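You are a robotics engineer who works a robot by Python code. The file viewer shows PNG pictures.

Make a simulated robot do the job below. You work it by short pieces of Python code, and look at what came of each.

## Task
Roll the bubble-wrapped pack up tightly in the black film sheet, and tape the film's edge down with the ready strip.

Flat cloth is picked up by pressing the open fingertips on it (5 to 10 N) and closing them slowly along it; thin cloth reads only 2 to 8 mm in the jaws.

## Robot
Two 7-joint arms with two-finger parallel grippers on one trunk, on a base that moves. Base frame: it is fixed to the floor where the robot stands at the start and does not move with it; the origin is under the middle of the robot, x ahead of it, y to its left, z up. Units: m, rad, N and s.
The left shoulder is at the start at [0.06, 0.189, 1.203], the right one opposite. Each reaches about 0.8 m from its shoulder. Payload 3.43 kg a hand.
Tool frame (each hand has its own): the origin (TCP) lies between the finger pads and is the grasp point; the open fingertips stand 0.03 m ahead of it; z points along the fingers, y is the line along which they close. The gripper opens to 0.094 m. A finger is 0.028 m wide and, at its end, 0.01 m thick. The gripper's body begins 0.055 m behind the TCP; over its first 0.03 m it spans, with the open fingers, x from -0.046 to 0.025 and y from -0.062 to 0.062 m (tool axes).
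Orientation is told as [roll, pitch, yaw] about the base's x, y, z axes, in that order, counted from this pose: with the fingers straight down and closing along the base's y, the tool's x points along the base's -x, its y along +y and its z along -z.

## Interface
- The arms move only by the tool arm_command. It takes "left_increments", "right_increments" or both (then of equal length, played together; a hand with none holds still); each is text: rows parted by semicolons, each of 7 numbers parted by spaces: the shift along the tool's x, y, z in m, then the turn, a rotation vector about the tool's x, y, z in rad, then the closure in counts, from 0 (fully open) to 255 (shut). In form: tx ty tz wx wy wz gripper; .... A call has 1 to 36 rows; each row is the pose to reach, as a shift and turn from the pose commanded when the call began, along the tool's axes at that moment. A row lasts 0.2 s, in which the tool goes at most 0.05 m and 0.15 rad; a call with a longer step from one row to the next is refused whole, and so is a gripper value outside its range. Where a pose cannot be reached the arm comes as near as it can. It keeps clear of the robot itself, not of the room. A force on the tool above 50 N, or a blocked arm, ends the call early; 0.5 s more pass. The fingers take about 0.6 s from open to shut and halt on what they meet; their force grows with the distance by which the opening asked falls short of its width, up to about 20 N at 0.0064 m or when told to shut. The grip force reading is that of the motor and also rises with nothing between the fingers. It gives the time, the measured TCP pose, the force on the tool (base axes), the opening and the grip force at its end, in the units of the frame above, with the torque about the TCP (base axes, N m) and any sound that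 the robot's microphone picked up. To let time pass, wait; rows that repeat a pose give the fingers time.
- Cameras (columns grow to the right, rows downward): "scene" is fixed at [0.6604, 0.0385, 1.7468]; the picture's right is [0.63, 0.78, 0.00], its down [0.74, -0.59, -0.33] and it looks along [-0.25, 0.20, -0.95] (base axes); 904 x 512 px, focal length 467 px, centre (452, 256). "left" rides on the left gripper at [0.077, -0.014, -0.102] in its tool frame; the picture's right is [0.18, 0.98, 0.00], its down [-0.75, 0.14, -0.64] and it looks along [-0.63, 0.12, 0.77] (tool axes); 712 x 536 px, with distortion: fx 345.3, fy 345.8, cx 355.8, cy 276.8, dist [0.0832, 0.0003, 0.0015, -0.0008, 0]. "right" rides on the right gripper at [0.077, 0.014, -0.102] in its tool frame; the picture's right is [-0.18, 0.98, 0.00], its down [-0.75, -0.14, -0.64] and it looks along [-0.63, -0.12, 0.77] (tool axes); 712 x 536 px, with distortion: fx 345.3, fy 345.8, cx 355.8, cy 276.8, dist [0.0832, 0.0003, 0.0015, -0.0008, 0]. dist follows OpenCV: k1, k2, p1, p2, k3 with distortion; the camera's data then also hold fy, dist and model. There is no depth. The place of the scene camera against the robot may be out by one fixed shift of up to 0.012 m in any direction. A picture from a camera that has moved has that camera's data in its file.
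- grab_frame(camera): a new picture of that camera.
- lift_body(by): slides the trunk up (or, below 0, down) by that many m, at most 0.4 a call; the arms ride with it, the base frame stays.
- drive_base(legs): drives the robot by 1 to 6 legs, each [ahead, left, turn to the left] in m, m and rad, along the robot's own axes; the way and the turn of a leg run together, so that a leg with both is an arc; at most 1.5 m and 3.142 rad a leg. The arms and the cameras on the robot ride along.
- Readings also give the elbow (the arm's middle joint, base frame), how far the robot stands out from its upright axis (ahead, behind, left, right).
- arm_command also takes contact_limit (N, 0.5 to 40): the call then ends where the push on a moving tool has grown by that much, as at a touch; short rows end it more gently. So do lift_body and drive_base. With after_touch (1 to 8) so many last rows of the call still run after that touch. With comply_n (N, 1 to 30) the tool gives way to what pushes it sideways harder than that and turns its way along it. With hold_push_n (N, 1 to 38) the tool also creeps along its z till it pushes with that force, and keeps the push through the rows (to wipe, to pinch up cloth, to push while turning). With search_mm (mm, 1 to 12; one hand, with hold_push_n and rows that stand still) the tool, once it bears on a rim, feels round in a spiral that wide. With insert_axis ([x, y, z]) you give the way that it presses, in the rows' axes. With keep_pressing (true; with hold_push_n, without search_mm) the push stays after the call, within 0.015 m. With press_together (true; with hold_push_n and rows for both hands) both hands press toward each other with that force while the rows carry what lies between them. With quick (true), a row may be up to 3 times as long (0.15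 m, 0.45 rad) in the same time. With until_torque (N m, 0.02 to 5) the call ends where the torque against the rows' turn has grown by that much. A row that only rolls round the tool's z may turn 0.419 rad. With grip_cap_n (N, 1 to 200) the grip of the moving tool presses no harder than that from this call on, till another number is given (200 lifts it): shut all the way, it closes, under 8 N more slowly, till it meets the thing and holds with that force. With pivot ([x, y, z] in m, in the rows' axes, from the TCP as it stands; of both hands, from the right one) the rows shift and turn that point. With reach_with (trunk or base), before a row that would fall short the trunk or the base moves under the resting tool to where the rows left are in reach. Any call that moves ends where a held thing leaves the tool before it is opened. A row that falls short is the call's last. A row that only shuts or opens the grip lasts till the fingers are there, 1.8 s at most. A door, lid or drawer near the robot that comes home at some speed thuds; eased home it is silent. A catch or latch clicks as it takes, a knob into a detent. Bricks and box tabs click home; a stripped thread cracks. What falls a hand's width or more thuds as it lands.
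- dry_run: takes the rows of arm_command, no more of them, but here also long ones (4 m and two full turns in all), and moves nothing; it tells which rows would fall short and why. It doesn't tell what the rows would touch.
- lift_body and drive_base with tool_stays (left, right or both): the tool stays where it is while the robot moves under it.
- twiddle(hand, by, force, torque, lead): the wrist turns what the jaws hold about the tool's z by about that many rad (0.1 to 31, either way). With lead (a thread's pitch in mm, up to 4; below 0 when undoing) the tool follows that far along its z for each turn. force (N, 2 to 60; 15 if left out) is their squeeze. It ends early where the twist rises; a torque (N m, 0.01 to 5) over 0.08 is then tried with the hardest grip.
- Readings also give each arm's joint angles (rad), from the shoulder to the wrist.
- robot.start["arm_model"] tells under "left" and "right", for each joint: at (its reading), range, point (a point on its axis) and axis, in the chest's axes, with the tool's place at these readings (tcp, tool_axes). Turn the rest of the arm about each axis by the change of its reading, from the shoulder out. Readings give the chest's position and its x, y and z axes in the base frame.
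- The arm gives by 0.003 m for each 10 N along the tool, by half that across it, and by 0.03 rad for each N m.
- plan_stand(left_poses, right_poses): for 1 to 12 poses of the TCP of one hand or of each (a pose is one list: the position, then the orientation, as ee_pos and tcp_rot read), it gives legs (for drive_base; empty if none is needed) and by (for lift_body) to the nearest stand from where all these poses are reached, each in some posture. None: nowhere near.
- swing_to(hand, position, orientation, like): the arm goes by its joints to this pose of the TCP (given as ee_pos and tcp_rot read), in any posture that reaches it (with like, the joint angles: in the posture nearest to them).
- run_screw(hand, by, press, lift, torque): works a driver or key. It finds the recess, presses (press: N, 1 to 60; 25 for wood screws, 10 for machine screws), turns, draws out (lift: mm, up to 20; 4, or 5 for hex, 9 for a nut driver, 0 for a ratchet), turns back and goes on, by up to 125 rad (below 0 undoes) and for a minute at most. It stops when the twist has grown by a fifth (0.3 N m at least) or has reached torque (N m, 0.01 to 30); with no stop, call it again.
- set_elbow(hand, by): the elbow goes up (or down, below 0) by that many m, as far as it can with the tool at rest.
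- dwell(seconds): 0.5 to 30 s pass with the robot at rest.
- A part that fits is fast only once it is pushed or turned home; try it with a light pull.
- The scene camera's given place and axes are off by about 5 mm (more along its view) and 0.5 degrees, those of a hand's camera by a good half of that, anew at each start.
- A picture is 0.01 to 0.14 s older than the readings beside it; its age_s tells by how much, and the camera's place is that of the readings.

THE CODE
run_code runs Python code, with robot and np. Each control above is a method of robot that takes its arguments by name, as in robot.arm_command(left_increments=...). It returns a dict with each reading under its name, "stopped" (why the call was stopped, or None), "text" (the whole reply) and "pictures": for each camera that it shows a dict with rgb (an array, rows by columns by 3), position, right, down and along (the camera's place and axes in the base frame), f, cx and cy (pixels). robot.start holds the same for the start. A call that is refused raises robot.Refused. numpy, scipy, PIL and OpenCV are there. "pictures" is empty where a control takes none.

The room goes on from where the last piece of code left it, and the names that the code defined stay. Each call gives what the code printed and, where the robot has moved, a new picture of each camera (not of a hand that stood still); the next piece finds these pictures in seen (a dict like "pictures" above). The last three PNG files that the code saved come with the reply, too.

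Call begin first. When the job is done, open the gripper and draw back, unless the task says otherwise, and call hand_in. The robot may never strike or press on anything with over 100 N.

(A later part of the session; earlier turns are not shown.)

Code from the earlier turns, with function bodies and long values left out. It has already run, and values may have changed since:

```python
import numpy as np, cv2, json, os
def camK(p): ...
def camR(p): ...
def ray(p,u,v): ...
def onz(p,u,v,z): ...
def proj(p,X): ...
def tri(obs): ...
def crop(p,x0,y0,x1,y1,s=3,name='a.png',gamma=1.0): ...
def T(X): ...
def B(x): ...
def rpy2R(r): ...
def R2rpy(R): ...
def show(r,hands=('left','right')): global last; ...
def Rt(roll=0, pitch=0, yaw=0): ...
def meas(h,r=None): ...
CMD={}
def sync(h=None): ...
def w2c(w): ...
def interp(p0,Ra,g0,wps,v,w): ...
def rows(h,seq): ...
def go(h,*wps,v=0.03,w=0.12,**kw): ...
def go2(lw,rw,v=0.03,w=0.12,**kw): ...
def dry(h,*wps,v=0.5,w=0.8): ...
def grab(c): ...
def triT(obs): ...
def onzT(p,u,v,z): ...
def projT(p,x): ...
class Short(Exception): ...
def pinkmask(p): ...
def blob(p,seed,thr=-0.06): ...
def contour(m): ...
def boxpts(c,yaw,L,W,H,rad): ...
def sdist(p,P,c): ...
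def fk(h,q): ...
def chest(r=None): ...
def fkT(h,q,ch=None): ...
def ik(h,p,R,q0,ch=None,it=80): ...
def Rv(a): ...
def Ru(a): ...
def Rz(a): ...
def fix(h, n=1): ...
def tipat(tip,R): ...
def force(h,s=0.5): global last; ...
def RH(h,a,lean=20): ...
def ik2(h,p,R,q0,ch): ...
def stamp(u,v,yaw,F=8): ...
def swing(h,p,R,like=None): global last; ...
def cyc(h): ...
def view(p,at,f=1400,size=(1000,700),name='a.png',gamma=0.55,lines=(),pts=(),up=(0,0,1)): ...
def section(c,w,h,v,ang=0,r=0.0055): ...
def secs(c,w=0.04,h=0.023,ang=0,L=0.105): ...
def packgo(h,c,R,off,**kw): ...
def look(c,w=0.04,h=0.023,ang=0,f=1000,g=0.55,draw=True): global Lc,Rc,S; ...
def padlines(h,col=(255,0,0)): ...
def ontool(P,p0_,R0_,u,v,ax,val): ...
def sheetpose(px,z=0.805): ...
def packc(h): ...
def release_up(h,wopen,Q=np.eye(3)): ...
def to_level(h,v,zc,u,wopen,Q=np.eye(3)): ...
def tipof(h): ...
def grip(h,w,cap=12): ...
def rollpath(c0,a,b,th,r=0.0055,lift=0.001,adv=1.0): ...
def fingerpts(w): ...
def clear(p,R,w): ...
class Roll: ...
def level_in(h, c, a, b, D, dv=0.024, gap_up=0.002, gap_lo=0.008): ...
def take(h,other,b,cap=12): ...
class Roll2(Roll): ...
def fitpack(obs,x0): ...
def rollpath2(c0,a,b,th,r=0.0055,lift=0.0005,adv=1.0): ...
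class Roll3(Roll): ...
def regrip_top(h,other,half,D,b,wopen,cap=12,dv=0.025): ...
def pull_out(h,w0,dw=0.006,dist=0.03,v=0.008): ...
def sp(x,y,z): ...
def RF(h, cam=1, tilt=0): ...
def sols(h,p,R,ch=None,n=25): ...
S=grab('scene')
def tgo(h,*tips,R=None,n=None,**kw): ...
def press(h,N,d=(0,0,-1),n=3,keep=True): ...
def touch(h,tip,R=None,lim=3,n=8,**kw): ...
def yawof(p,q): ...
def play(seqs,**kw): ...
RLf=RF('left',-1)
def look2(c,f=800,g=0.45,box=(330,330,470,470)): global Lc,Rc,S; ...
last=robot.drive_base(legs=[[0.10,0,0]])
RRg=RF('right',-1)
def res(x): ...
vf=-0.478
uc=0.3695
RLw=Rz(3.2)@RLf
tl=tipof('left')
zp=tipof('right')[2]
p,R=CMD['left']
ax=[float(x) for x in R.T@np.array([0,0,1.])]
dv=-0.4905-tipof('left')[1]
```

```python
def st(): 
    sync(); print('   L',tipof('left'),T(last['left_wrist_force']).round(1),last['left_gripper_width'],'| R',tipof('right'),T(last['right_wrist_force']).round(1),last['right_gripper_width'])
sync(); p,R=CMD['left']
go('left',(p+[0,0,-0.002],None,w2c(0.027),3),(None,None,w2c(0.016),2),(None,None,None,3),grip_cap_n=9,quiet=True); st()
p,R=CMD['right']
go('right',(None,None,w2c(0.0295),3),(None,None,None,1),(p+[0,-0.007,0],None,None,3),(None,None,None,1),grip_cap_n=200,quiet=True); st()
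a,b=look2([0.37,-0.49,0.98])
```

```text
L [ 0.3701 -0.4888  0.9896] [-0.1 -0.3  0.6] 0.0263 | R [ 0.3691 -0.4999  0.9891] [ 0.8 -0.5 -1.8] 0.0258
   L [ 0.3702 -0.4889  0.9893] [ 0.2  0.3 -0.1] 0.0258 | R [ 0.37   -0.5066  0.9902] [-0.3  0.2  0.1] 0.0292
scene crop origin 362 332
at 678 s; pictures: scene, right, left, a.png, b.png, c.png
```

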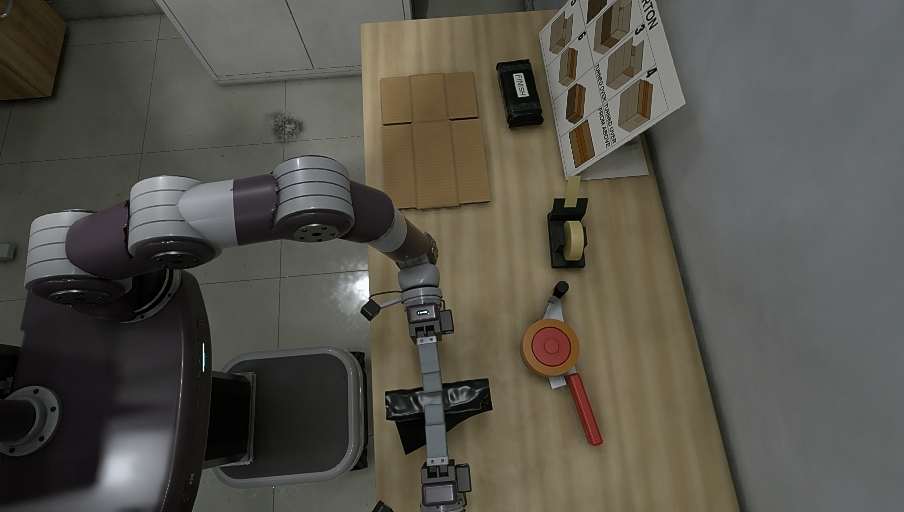

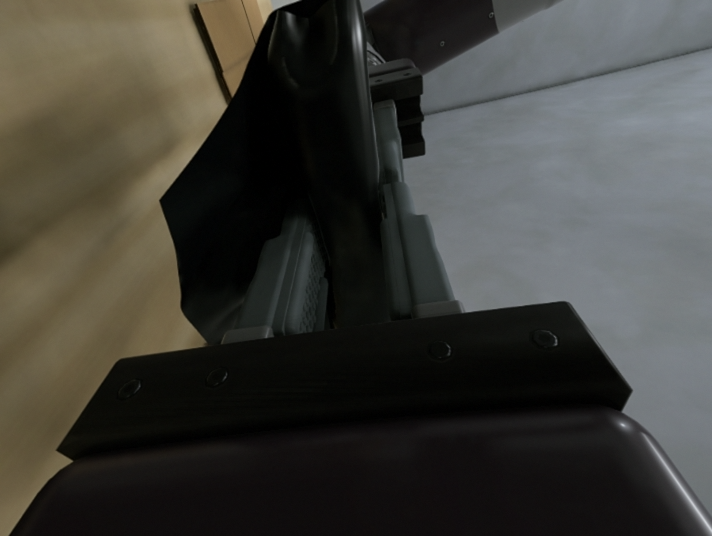

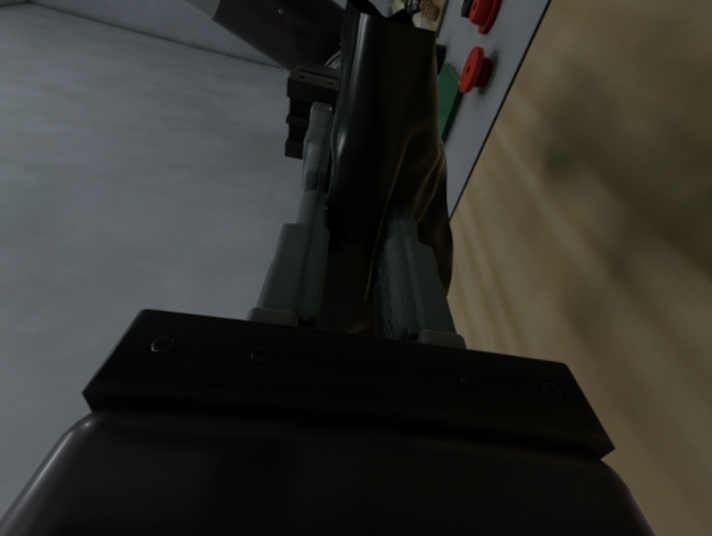

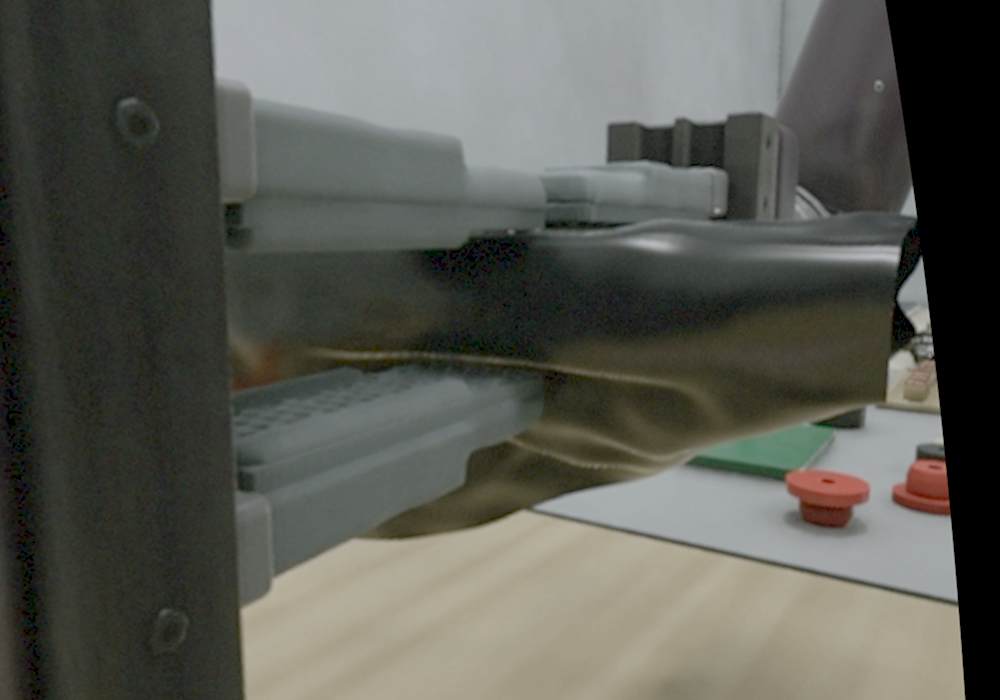

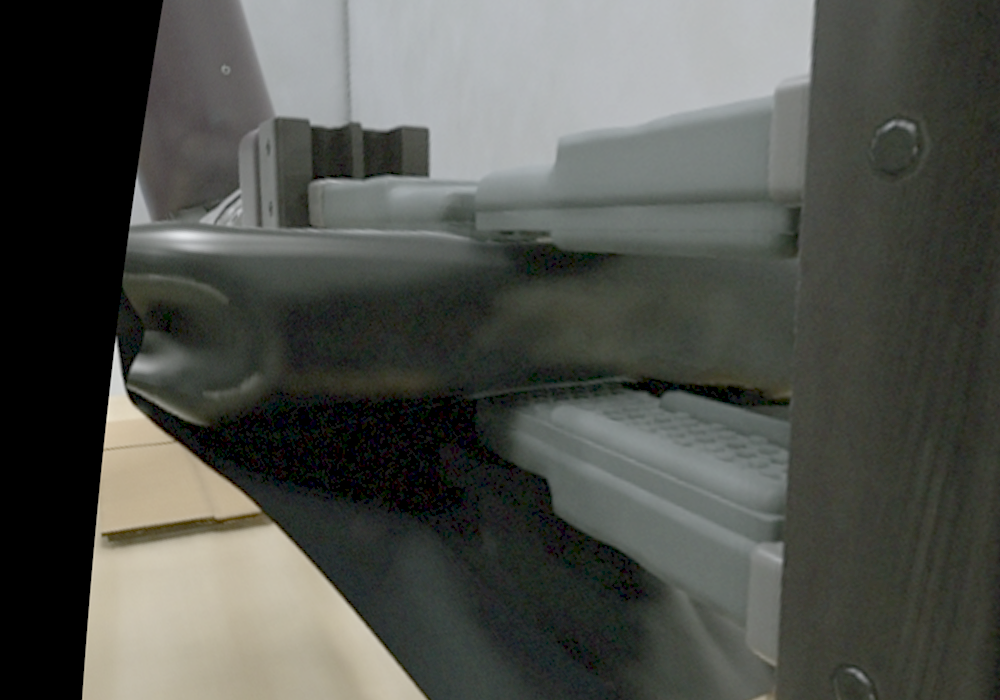

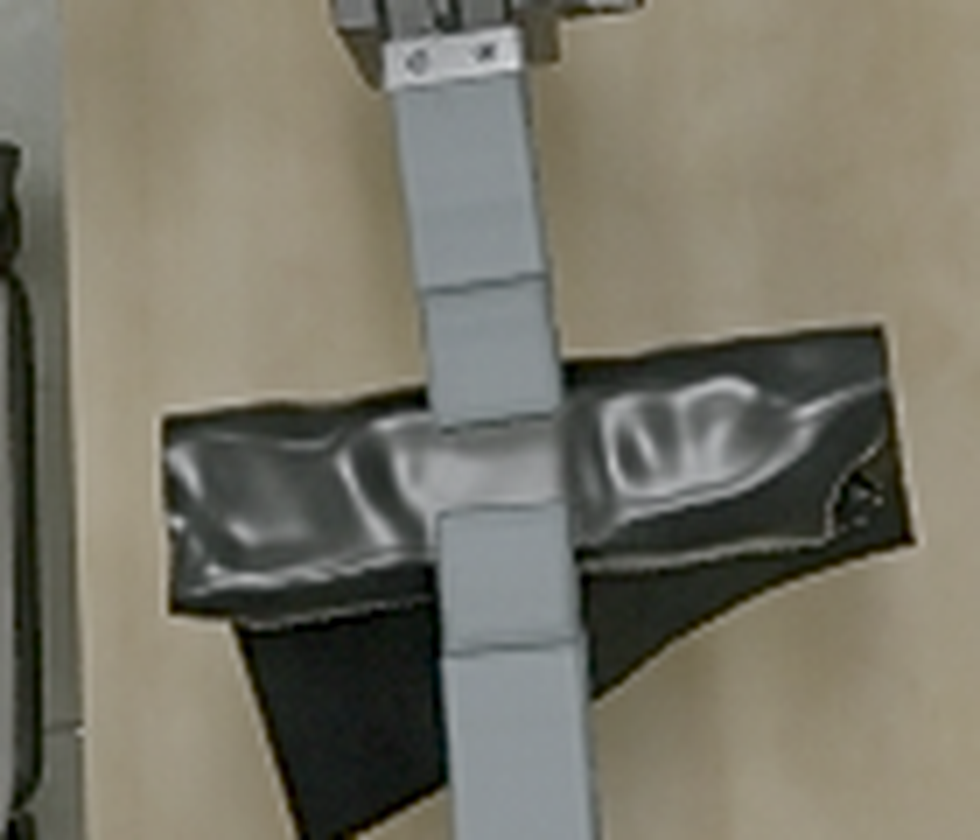

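```python
sync(); p,R=CMD['right']
go('right',(p+[0,0,-0.0008],None,w2c(0.016),3),(None,None,None,3),grip_cap_n=10,quiet=True); st()
go('left',(None,None,w2c(0.0305),3),(None,None,None,1),grip_cap_n=200,quiet=True); st()
p,R=CMD['left']; ax=[float(x) for x in R.T@np.array([0,0,1.])]
dv=abs(-0.498-tipof('left')[1])
go('left',(None,None,None,2),(p+R[:,2]*dv,None,None,7),hold_push_n=1.5,insert_axis=ax,quiet=True); st()
p,R=CMD['left']; dz=tipof('right')[2]-0.0005-tipof('left')[2]
go('left',(p+[0,0,dz],None,w2c(0.028),3),(None,None,w2c(0.016),2),(None,None,None,3),grip_cap_n=11,quiet=True); st()
p,R=CMD['right']
go('right',(None,None,w2c(0.0305),3),(None,None,None,1),(p+[0,-0.02,0],None,None,5),(p+[0,-0.10,0],None,None,6),grip_cap_n=200,quiet=True); st()
a,b=look2([0.37,-0.505,0.98])
```

```text
L [ 0.3701 -0.4889  0.9893] [-0.5 -0.8  0.1] 0.0258 | R [ 0.3699 -0.5066  0.99  ] [0.4 0.4 0.6] 0.026
   L [ 0.3699 -0.489   0.9894] [ 0.1 -0.5  0. ] 0.0308 | R [ 0.3697 -0.5066  0.9899] [-0.4 -0.1  0.2] 0.026
   L [ 0.3704 -0.4971  0.9917] [-0.2  1.9 -2.1] 0.0315 | R [ 0.3698 -0.5072  0.9903] [ 0.6 -1.3  2.2] 0.026
   L [ 0.3711 -0.4981  0.9894] [ 0.  -0.4  0.2] 0.0262 | R [ 0.3698 -0.5067  0.9901] [-0.2 -0.4 -1. ] 0.026
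   L [ 0.371  -0.4986  0.9894] [-0.3 -0.6  0.3] 0.0262 | R [ 0.3687 -0.6058  0.9891] [0.1 0.4 0.4] 0.0303
scene crop origin 362 342
at 690 s; pictures: scene, right, left, a.png, b.png, c.png
```

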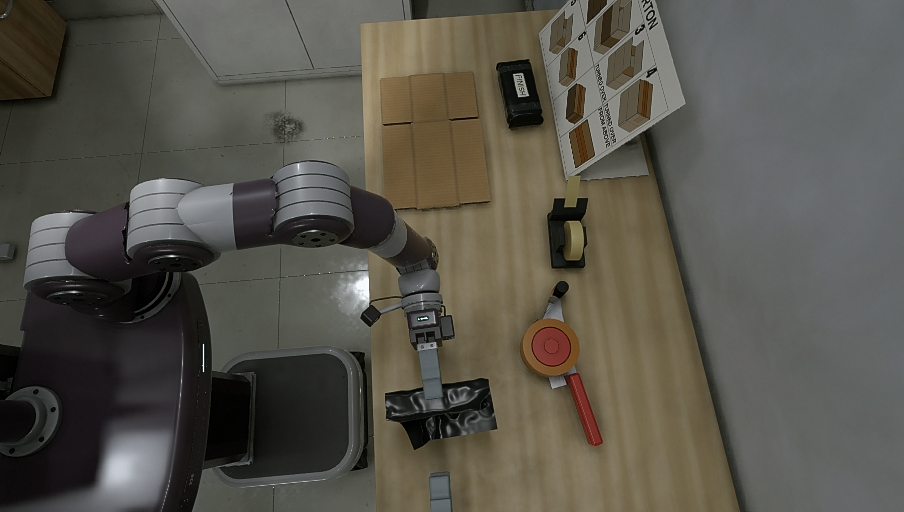

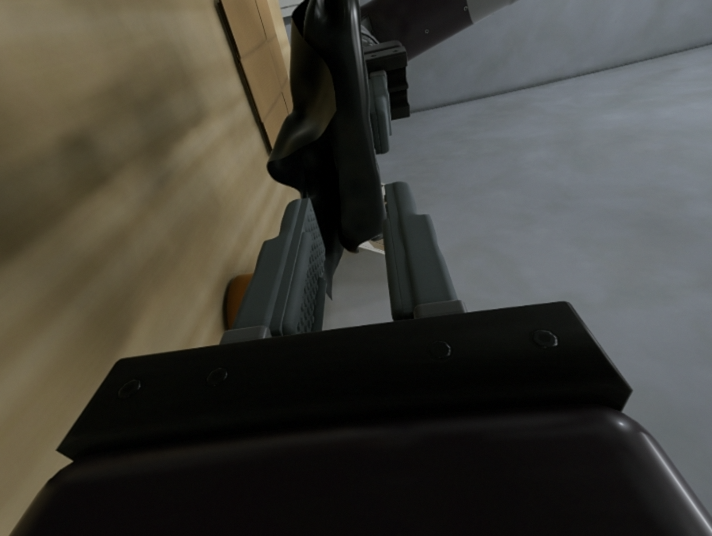

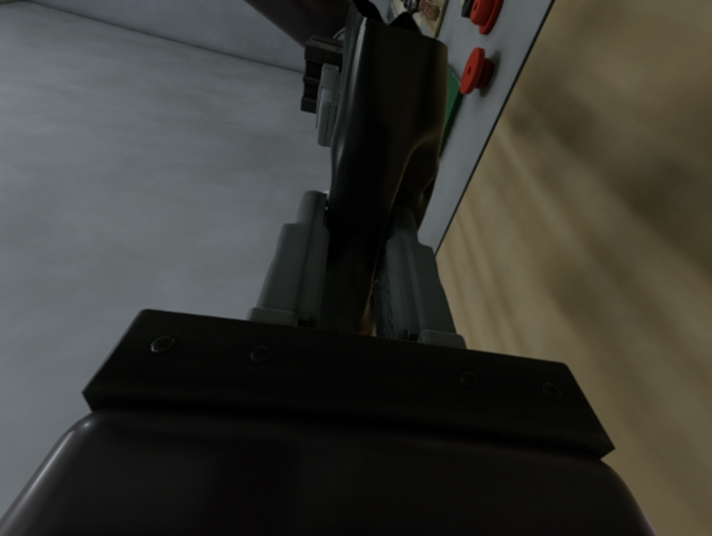

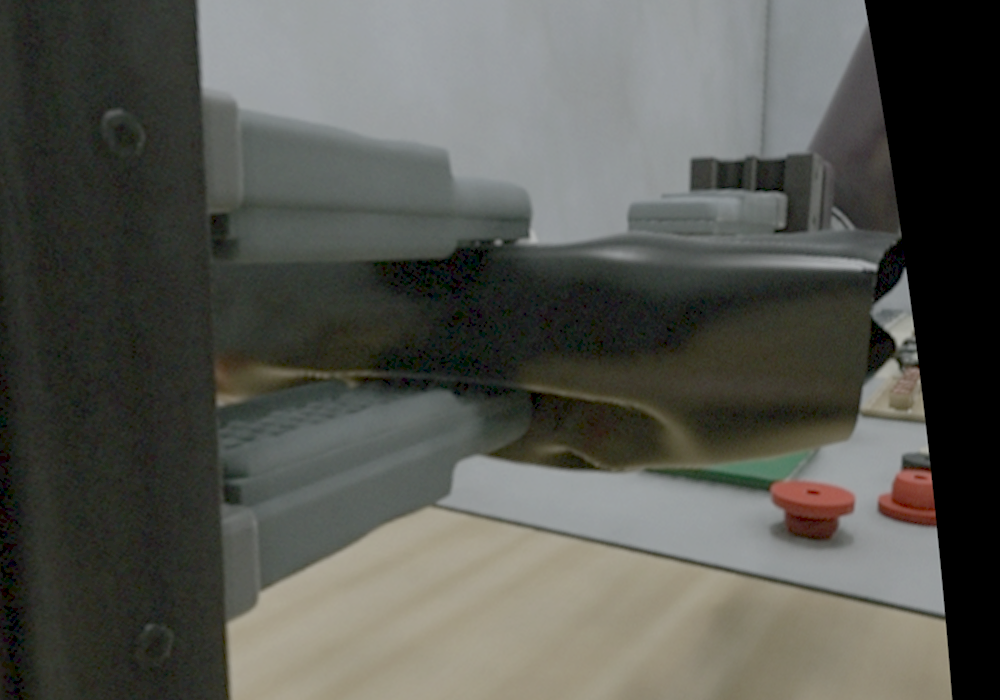

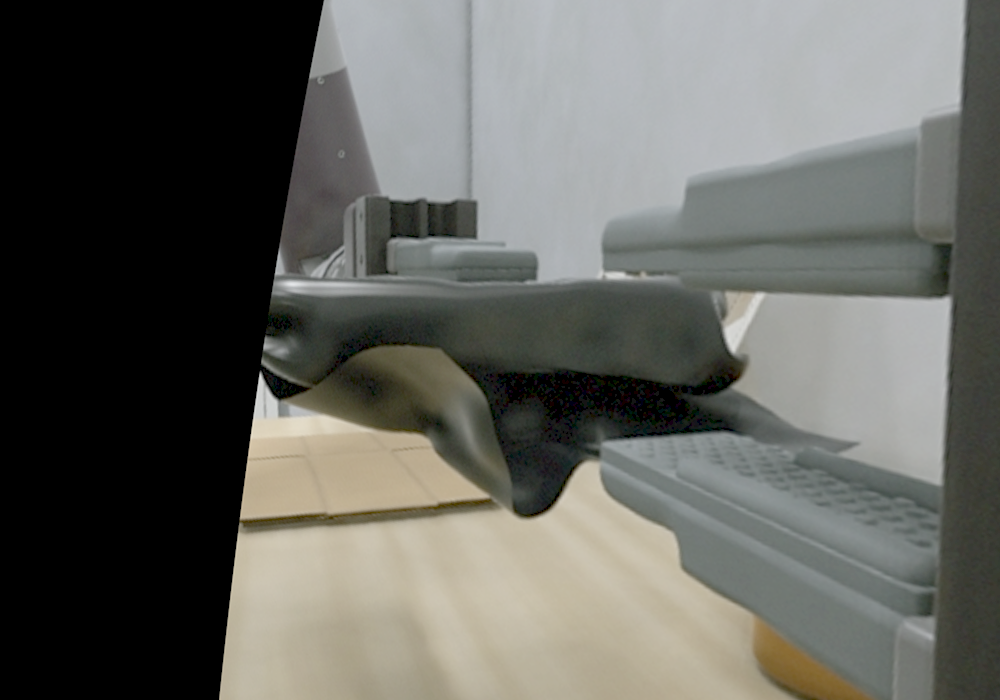

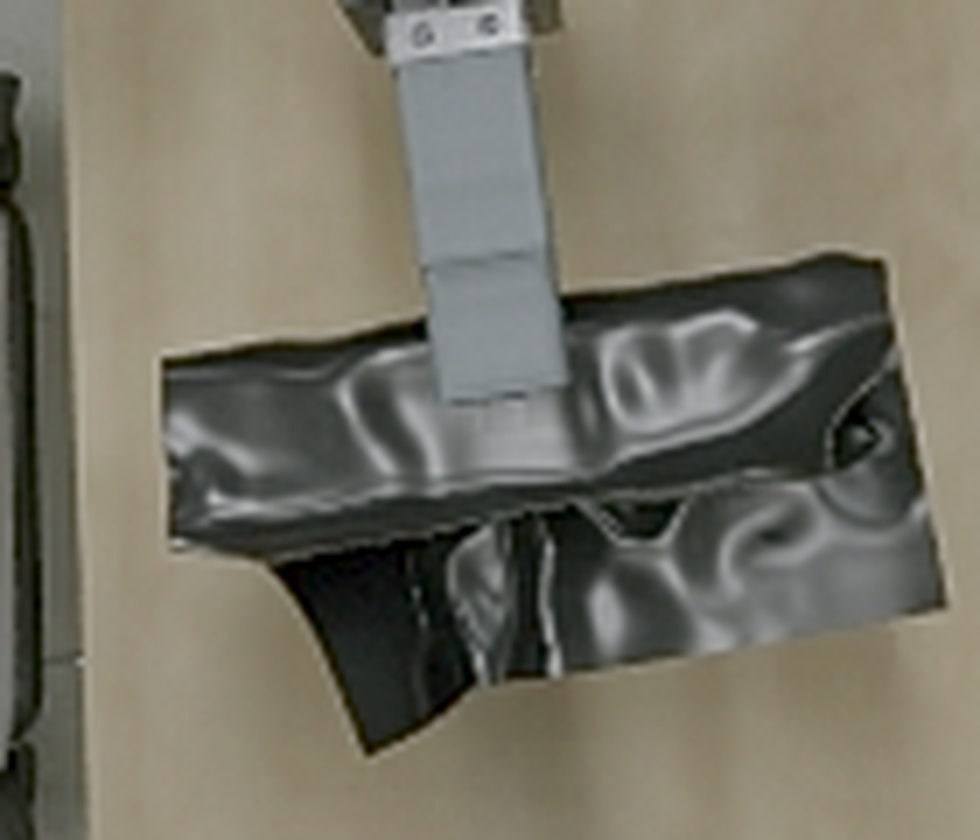

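```python
RRw=Rz(3.2)@RRg
go('right',(tipat([0.40,-0.62,0.93],RRw),RRw,None,5),(None,None,None,1)); sync()
Rc=grab('right'); b1=view(Rc,[0.37,-0.53,0.975],f=1000,name='a.png',gamma=0.42)
go('right',(tipat([0.40,-0.62,1.04],RRw),RRw,None,5),(None,None,None,1)); sync()
Rc=grab('right'); b2=view(Rc,[0.37,-0.53,0.975],f=1000,name='b.png',gamma=0.42)
```

```text
t=691.6 stop=None
 right T=[ 0.4022 -0.6508  0.9298] z=[-0.06  1.   -0.  ] F=[0.3 1.2 0.3] w=0.0303 gf=0.1
t=693.2 stop=None
 right T=[ 0.4013 -0.6521  1.0424] z=[-0.06  1.   -0.  ] F=[-0.2  0.6  1.3] w=0.0303 gf=0.1
at 693 s; pictures: scene, right, a.png, b.png
```

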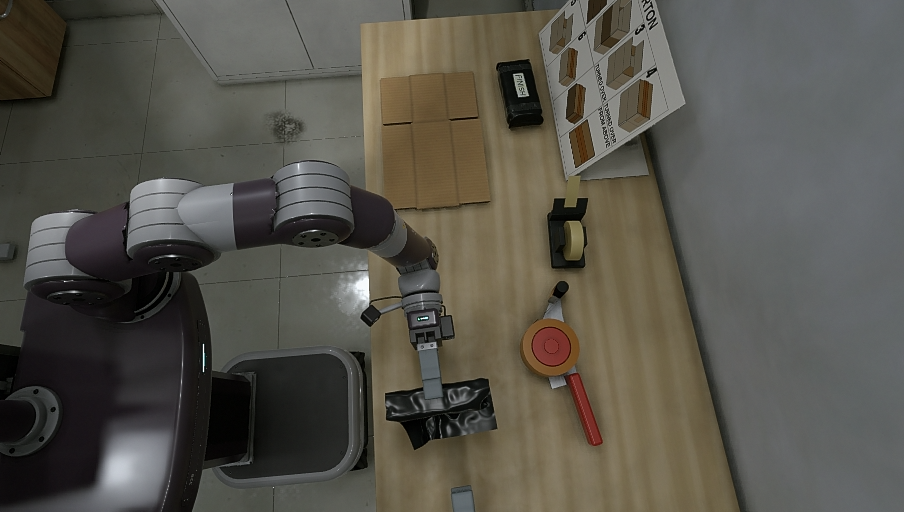

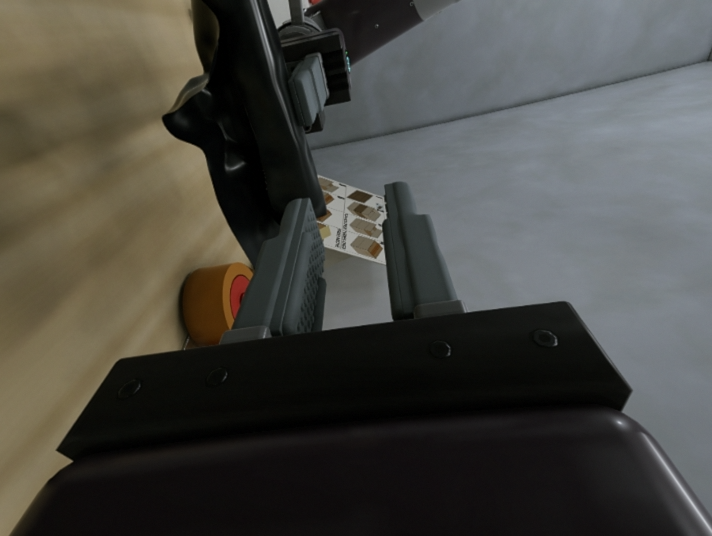

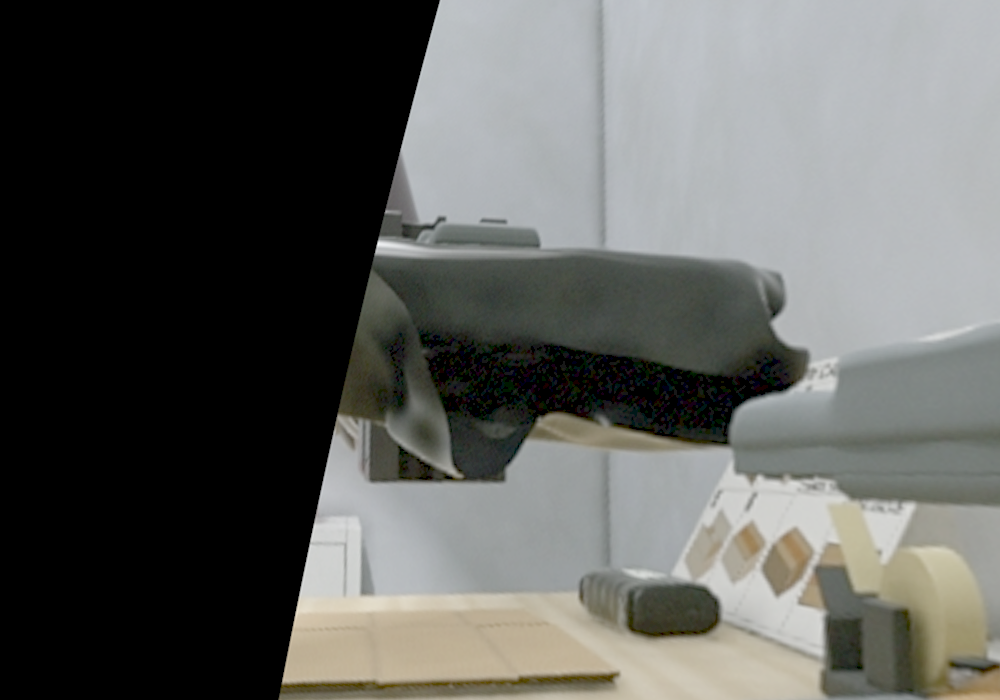

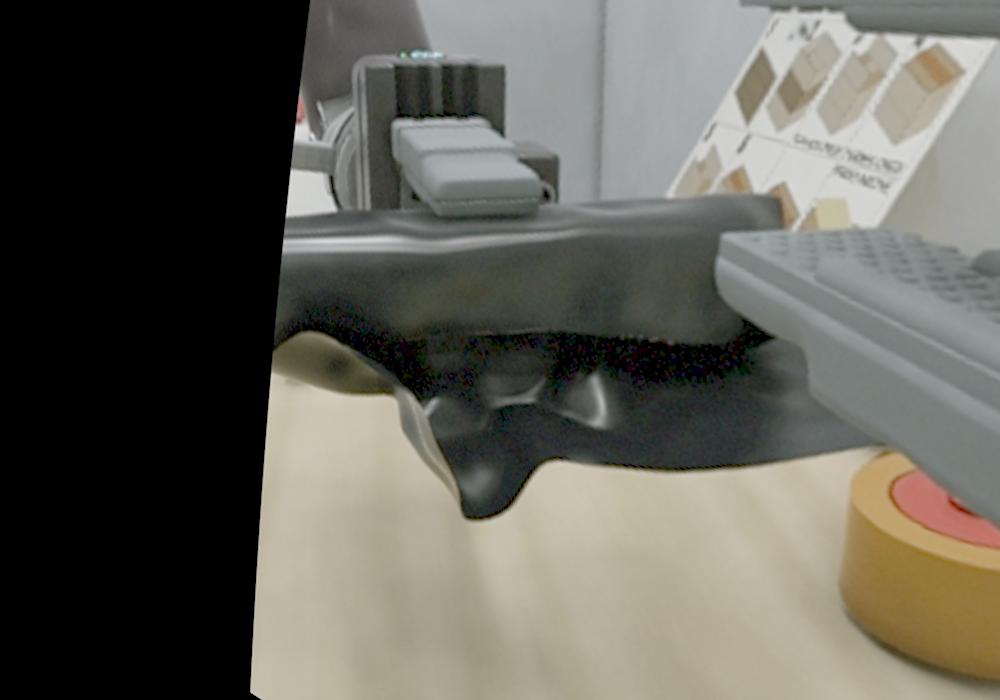

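```python
def sc(x,y,o=(362,342),s=7): return (S,o[0]+x/s,o[1]+y/s)
for nm,obs in (('near corner',[sc(370,752),(b,440,347)]),('trough',[sc(490,685),(b,530,515),(b2,487,517),(b1,478,480)]),('far corner',[sc(945,605),(b,858,443)]),('ridge',[sc(560,675),(b,580,460),(b2,545,460)])):
    try: print(nm,triT(obs))
    except Exception as e: print(nm,e)
print(tipof('left'))
```

```text
near corner (array([ 0.3392, -0.5663,  0.9869]), array([0.0033, 0.0033]))
trough (array([ 0.363 , -0.5568,  0.9445]), array([0.0043, 0.0023, 0.0005, 0.0019]))
far corner (array([ 0.4708, -0.5477,  0.9529]), array([0.0019, 0.0019]))
ridge (array([ 0.3785, -0.5545,  0.9561]), array([0.0054, 0.0033, 0.0022]))
[ 0.3711 -0.4985  0.9893]
at 693 s; pictures: none, as the robot has not moved
```

```python
ax_=Rz(3.2)@np.array([1.,0,0]); nr_=Rz(3.2)@np.array([0,1.,0])
def PP(s,d,z):  # s along the pack from its middle, d toward the left hand from the left fingertip
    t=tipof('left'); return np.array([t[0],t[1],0])+s*ax_+d*nr_+np.array([0,0,z])
sync()
tgo('right',PP(0.035,-0.10,0.958),R=RRw,n=5,quiet=True); fix('right')
tgo('right',PP(0.035,-0.031,0.958),R=RRw,n=6,contact_limit=5,quiet=True); st()
Rc=grab('right'); view(Rc,[0.37,-0.53,0.975],f=700,name='d.png',gamma=0.42)
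go('right',(None,None,w2c(0.009),4),(tipat(PP(-0.03,-0.031,0.958),RRw),RRw,None,10),(tipat(PP(-0.065,-0.031,0.950),RRw),RRw,None,6),contact_limit=5,quiet=True); st()
a,b=look2([0.35,-0.525,0.975],f=700)
```

```text
!! right off by 0.0041
   L [ 0.371  -0.4981  0.9894] [-0.5  0.2 -0.1] 0.0262 | R [ 0.407  -0.5259  0.9596] [0.3 0.2 0.1] 0.0303
   L [ 0.3709 -0.4983  0.9894] [-0.2 -0.2 -0.1] 0.0262 | R [ 0.3079 -0.5333  0.9512] [-0.6 -0.9  0.4] 0.0086
scene crop origin 351 357
at 704 s; pictures: scene, right, a.png, b.png, c.png
```

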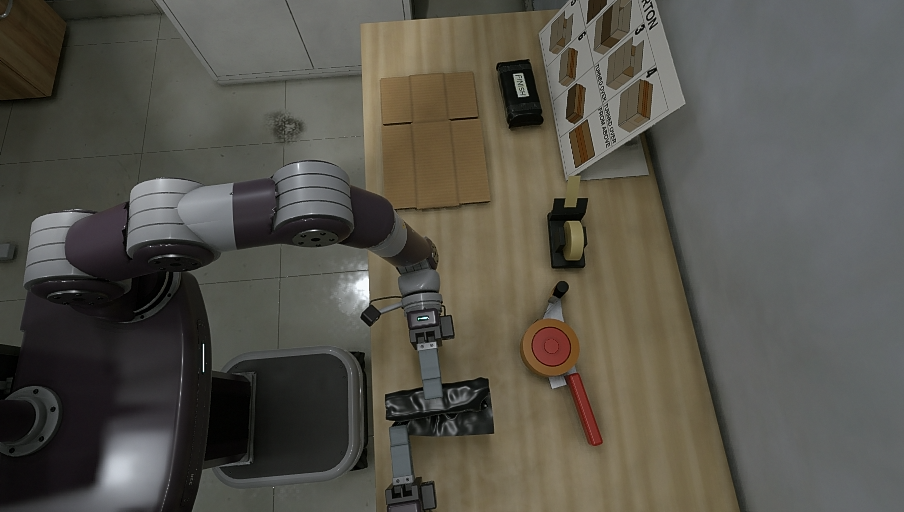

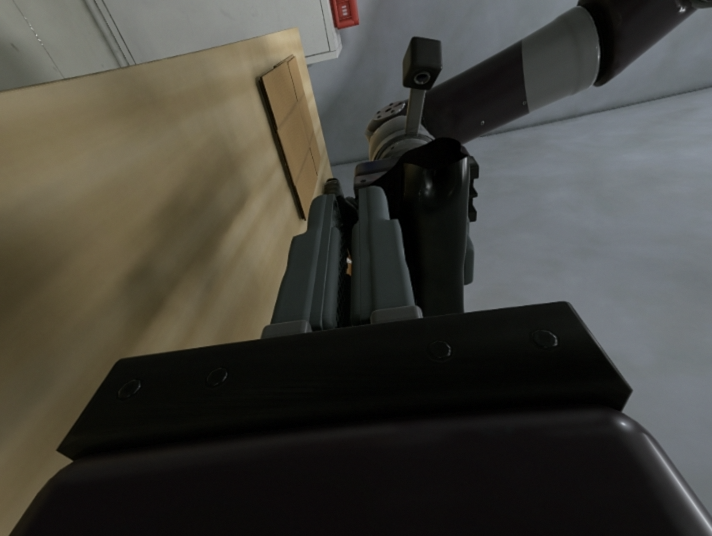

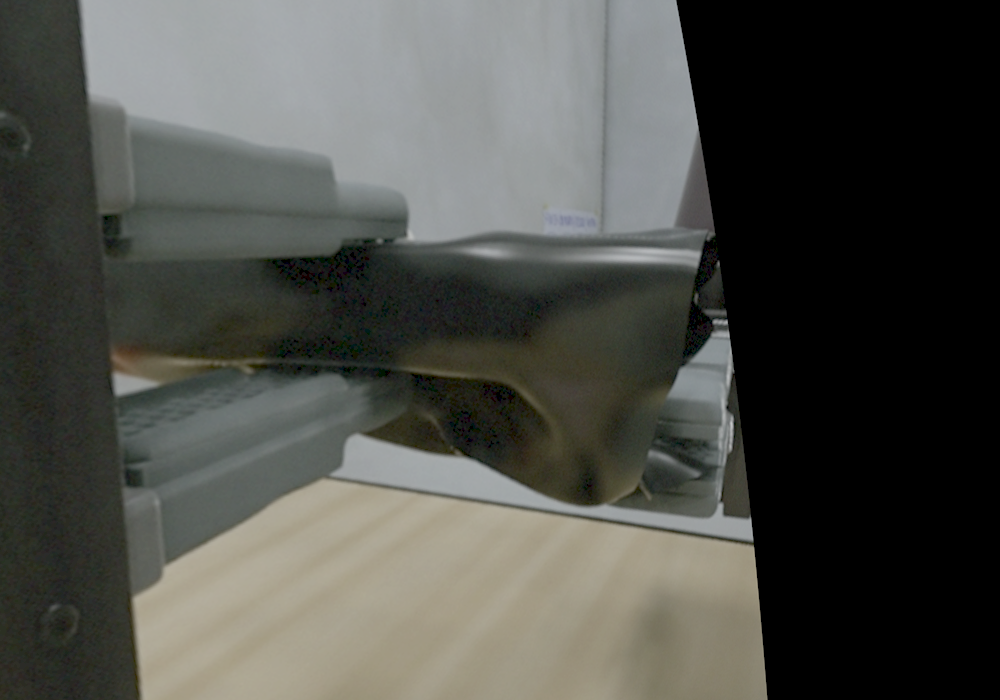

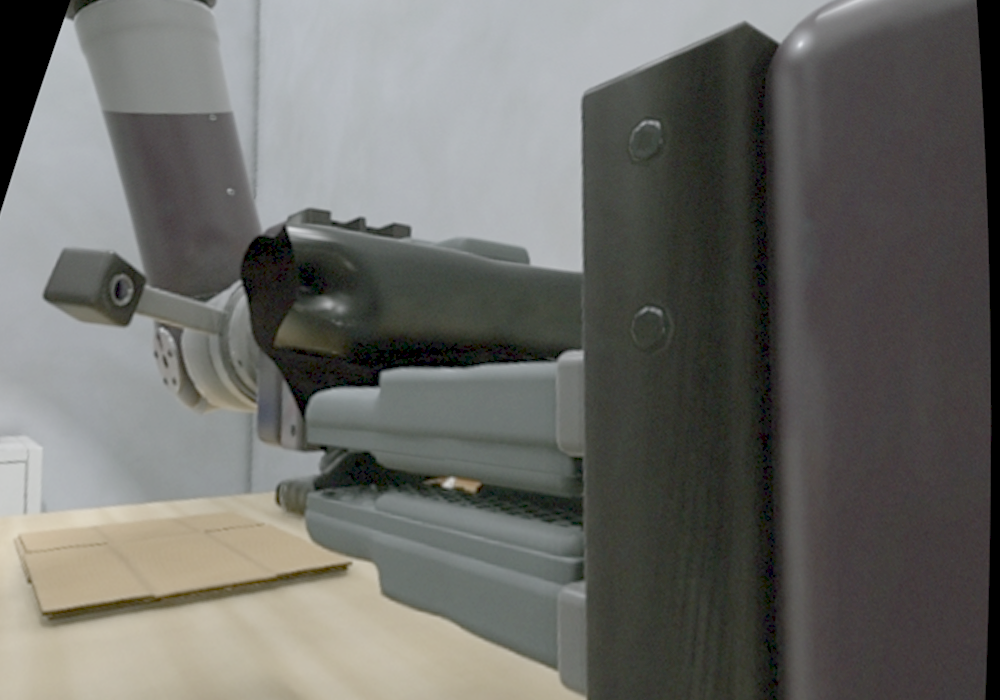

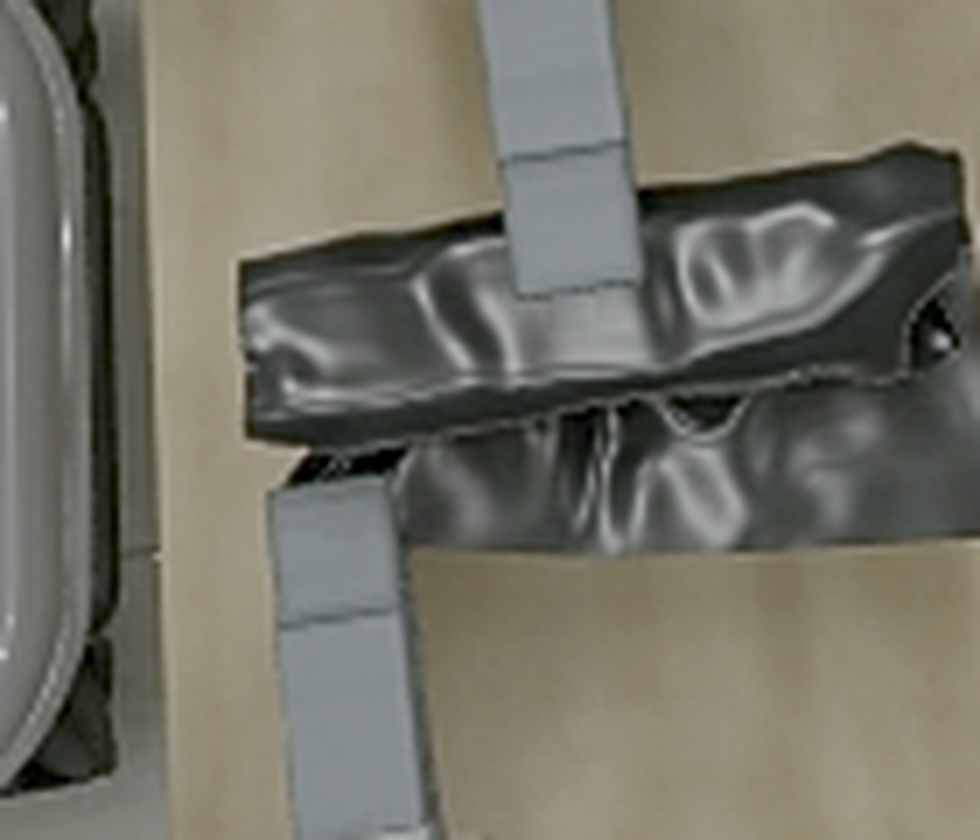

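```python
sync()
go('right',(tipat(PP(-0.068,-0.033,0.967),RRw),RRw,None,5),(tipat(PP(-0.105,-0.033,0.967),RRw),RRw,None,6),contact_limit=5,quiet=True); st()
go('right',(tipat(PP(-0.105,-0.11,0.967),RRw),RRw,w2c(0.031),4),(tipat(PP(-0.01,-0.11,0.967),RRw),RRw,None,5),(None,None,None,1),quiet=True); st()
a,b=look2([0.37,-0.525,0.975],f=900)
```

```text
L [ 0.3708 -0.4983  0.9894] [ 0.1 -1.1  0.1] 0.0262 | R [ 0.2686 -0.5363  0.966 ] [0.4 1.  0. ] 0.0086
   L [ 0.3705 -0.4982  0.9897] [-0.4 -1.1  0.1] 0.0262 | R [ 0.3683 -0.6089  0.9681] [-1.7 -0.5  1.2] 0.0304
scene crop origin 363 356
at 709 s; pictures: scene, right, a.png, b.png, c.png
```

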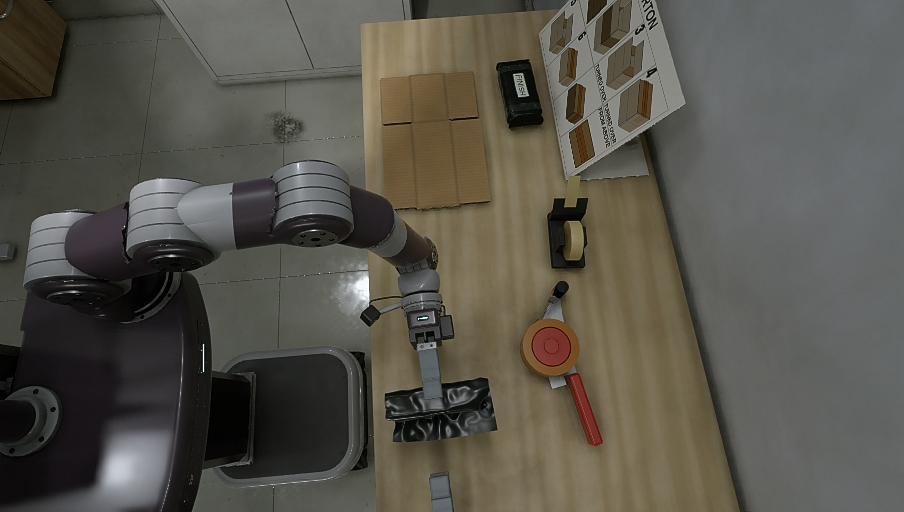

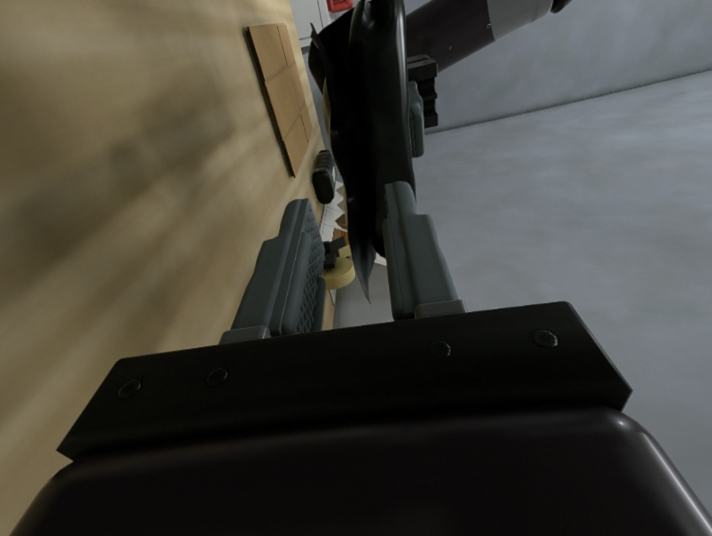

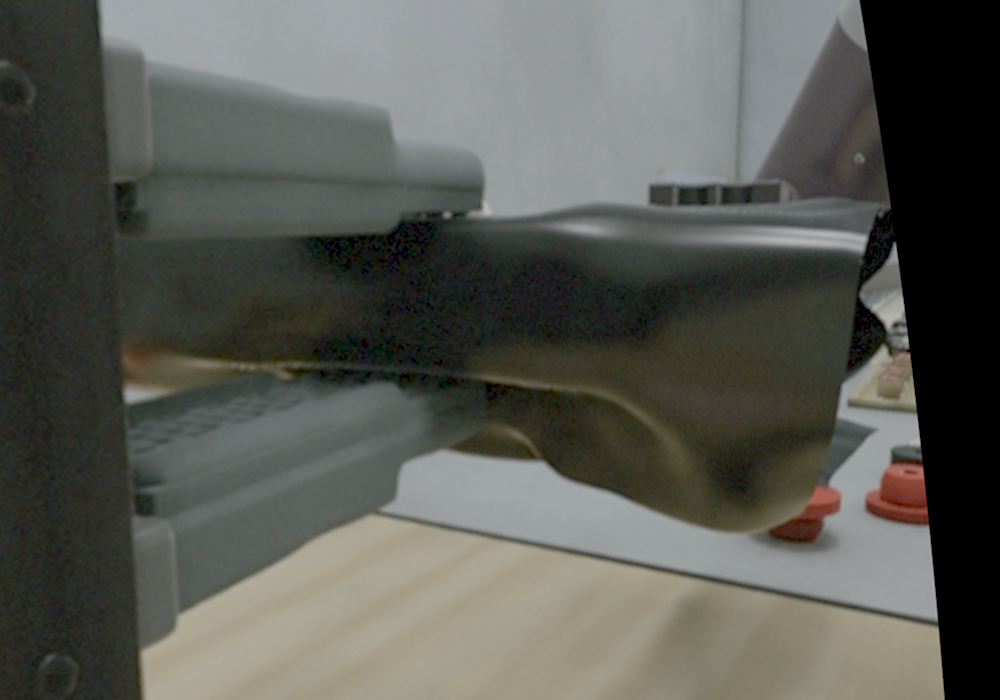

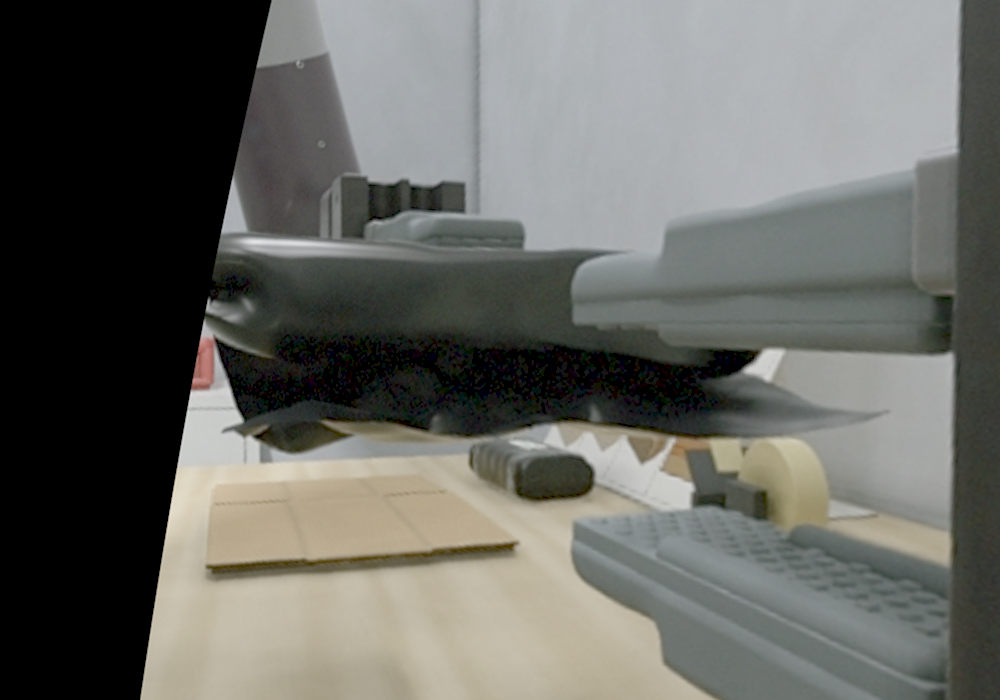

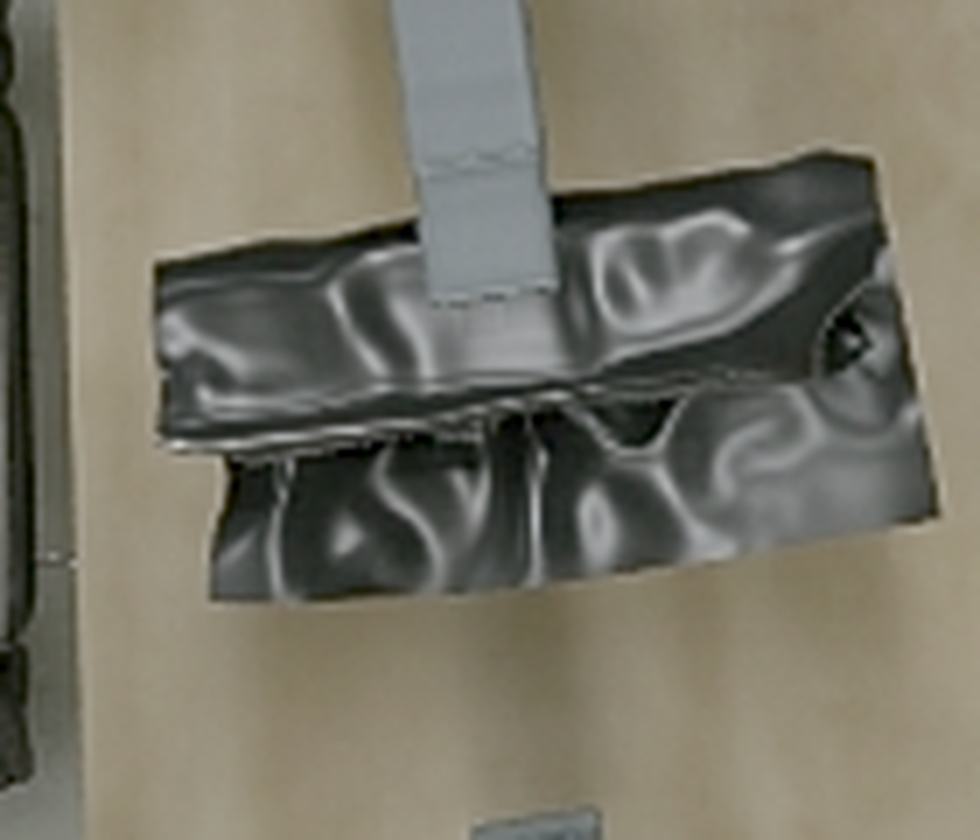

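```python
def iron_under(s,N=1.0):
    sync(); zp=tipof('left')[2]; w=0.07
    zl=zp-0.048
    go('right',(tipat(PP(s,-0.09,zl+w/2),RRw),RRw,w2c(w),4),(None,None,None,1),quiet=True); fix('right')
    tgo('right',PP(s,0.010,zl+w/2),R=RRw,n=6,contact_limit=4,quiet=True); sync()
    touch('right',PP(s,0.010,zp-0.012+w/2),R=RRw,lim=1.5,n=9,quiet=True); st()
    p,R=CMD['right']; ax=[float(x) for x in R.T@np.array([0,0,1.])]
    go('right',(p-nr_*0.020,None,None,8),hold_push_n=N,insert_axis=ax,quiet=True); st()
    p,R=CMD['right']
    go('right',(p-nr_*0.02,None,None,4),(p-nr_*0.08+[0,0,-0.004],None,None,4),quiet=True); st()
iron_under(-0.046)
a,b=look2([0.37,-0.525,0.975],f=900)
```

```text
t=717.9 stop=stopped in row 9 (right hand): touch
 right T=[ 0.328  -0.5201  1.0059] z=[-0.05  1.    0.01] F=[-0.  -0.5  0. ] w=0.0698 gf=0.0
  touch [ 0.3264 -0.4902  1.0061]
   L [ 0.3708 -0.498   0.9893] [-0.6 -0.2  0.8] 0.0262 | R [ 0.3264 -0.4902  1.0061] [-0.  -0.5  0. ] 0.0698
   L [ 0.3709 -0.498   0.9895] [-0.9  0.7  1.6] 0.0262 | R [ 0.3274 -0.5097  1.0083] [-0.7 -0.1 -0.2] 0.0699
   L [ 0.3707 -0.4982  0.9895] [-0.3 -0.8 -0.7] 0.0262 | R [ 0.331  -0.5901  1.0046] [-0.2 -1.2  0.3] 0.0698
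scene crop origin 363 356
at 722 s; pictures: scene, right, a.png, b.png, c.png
```

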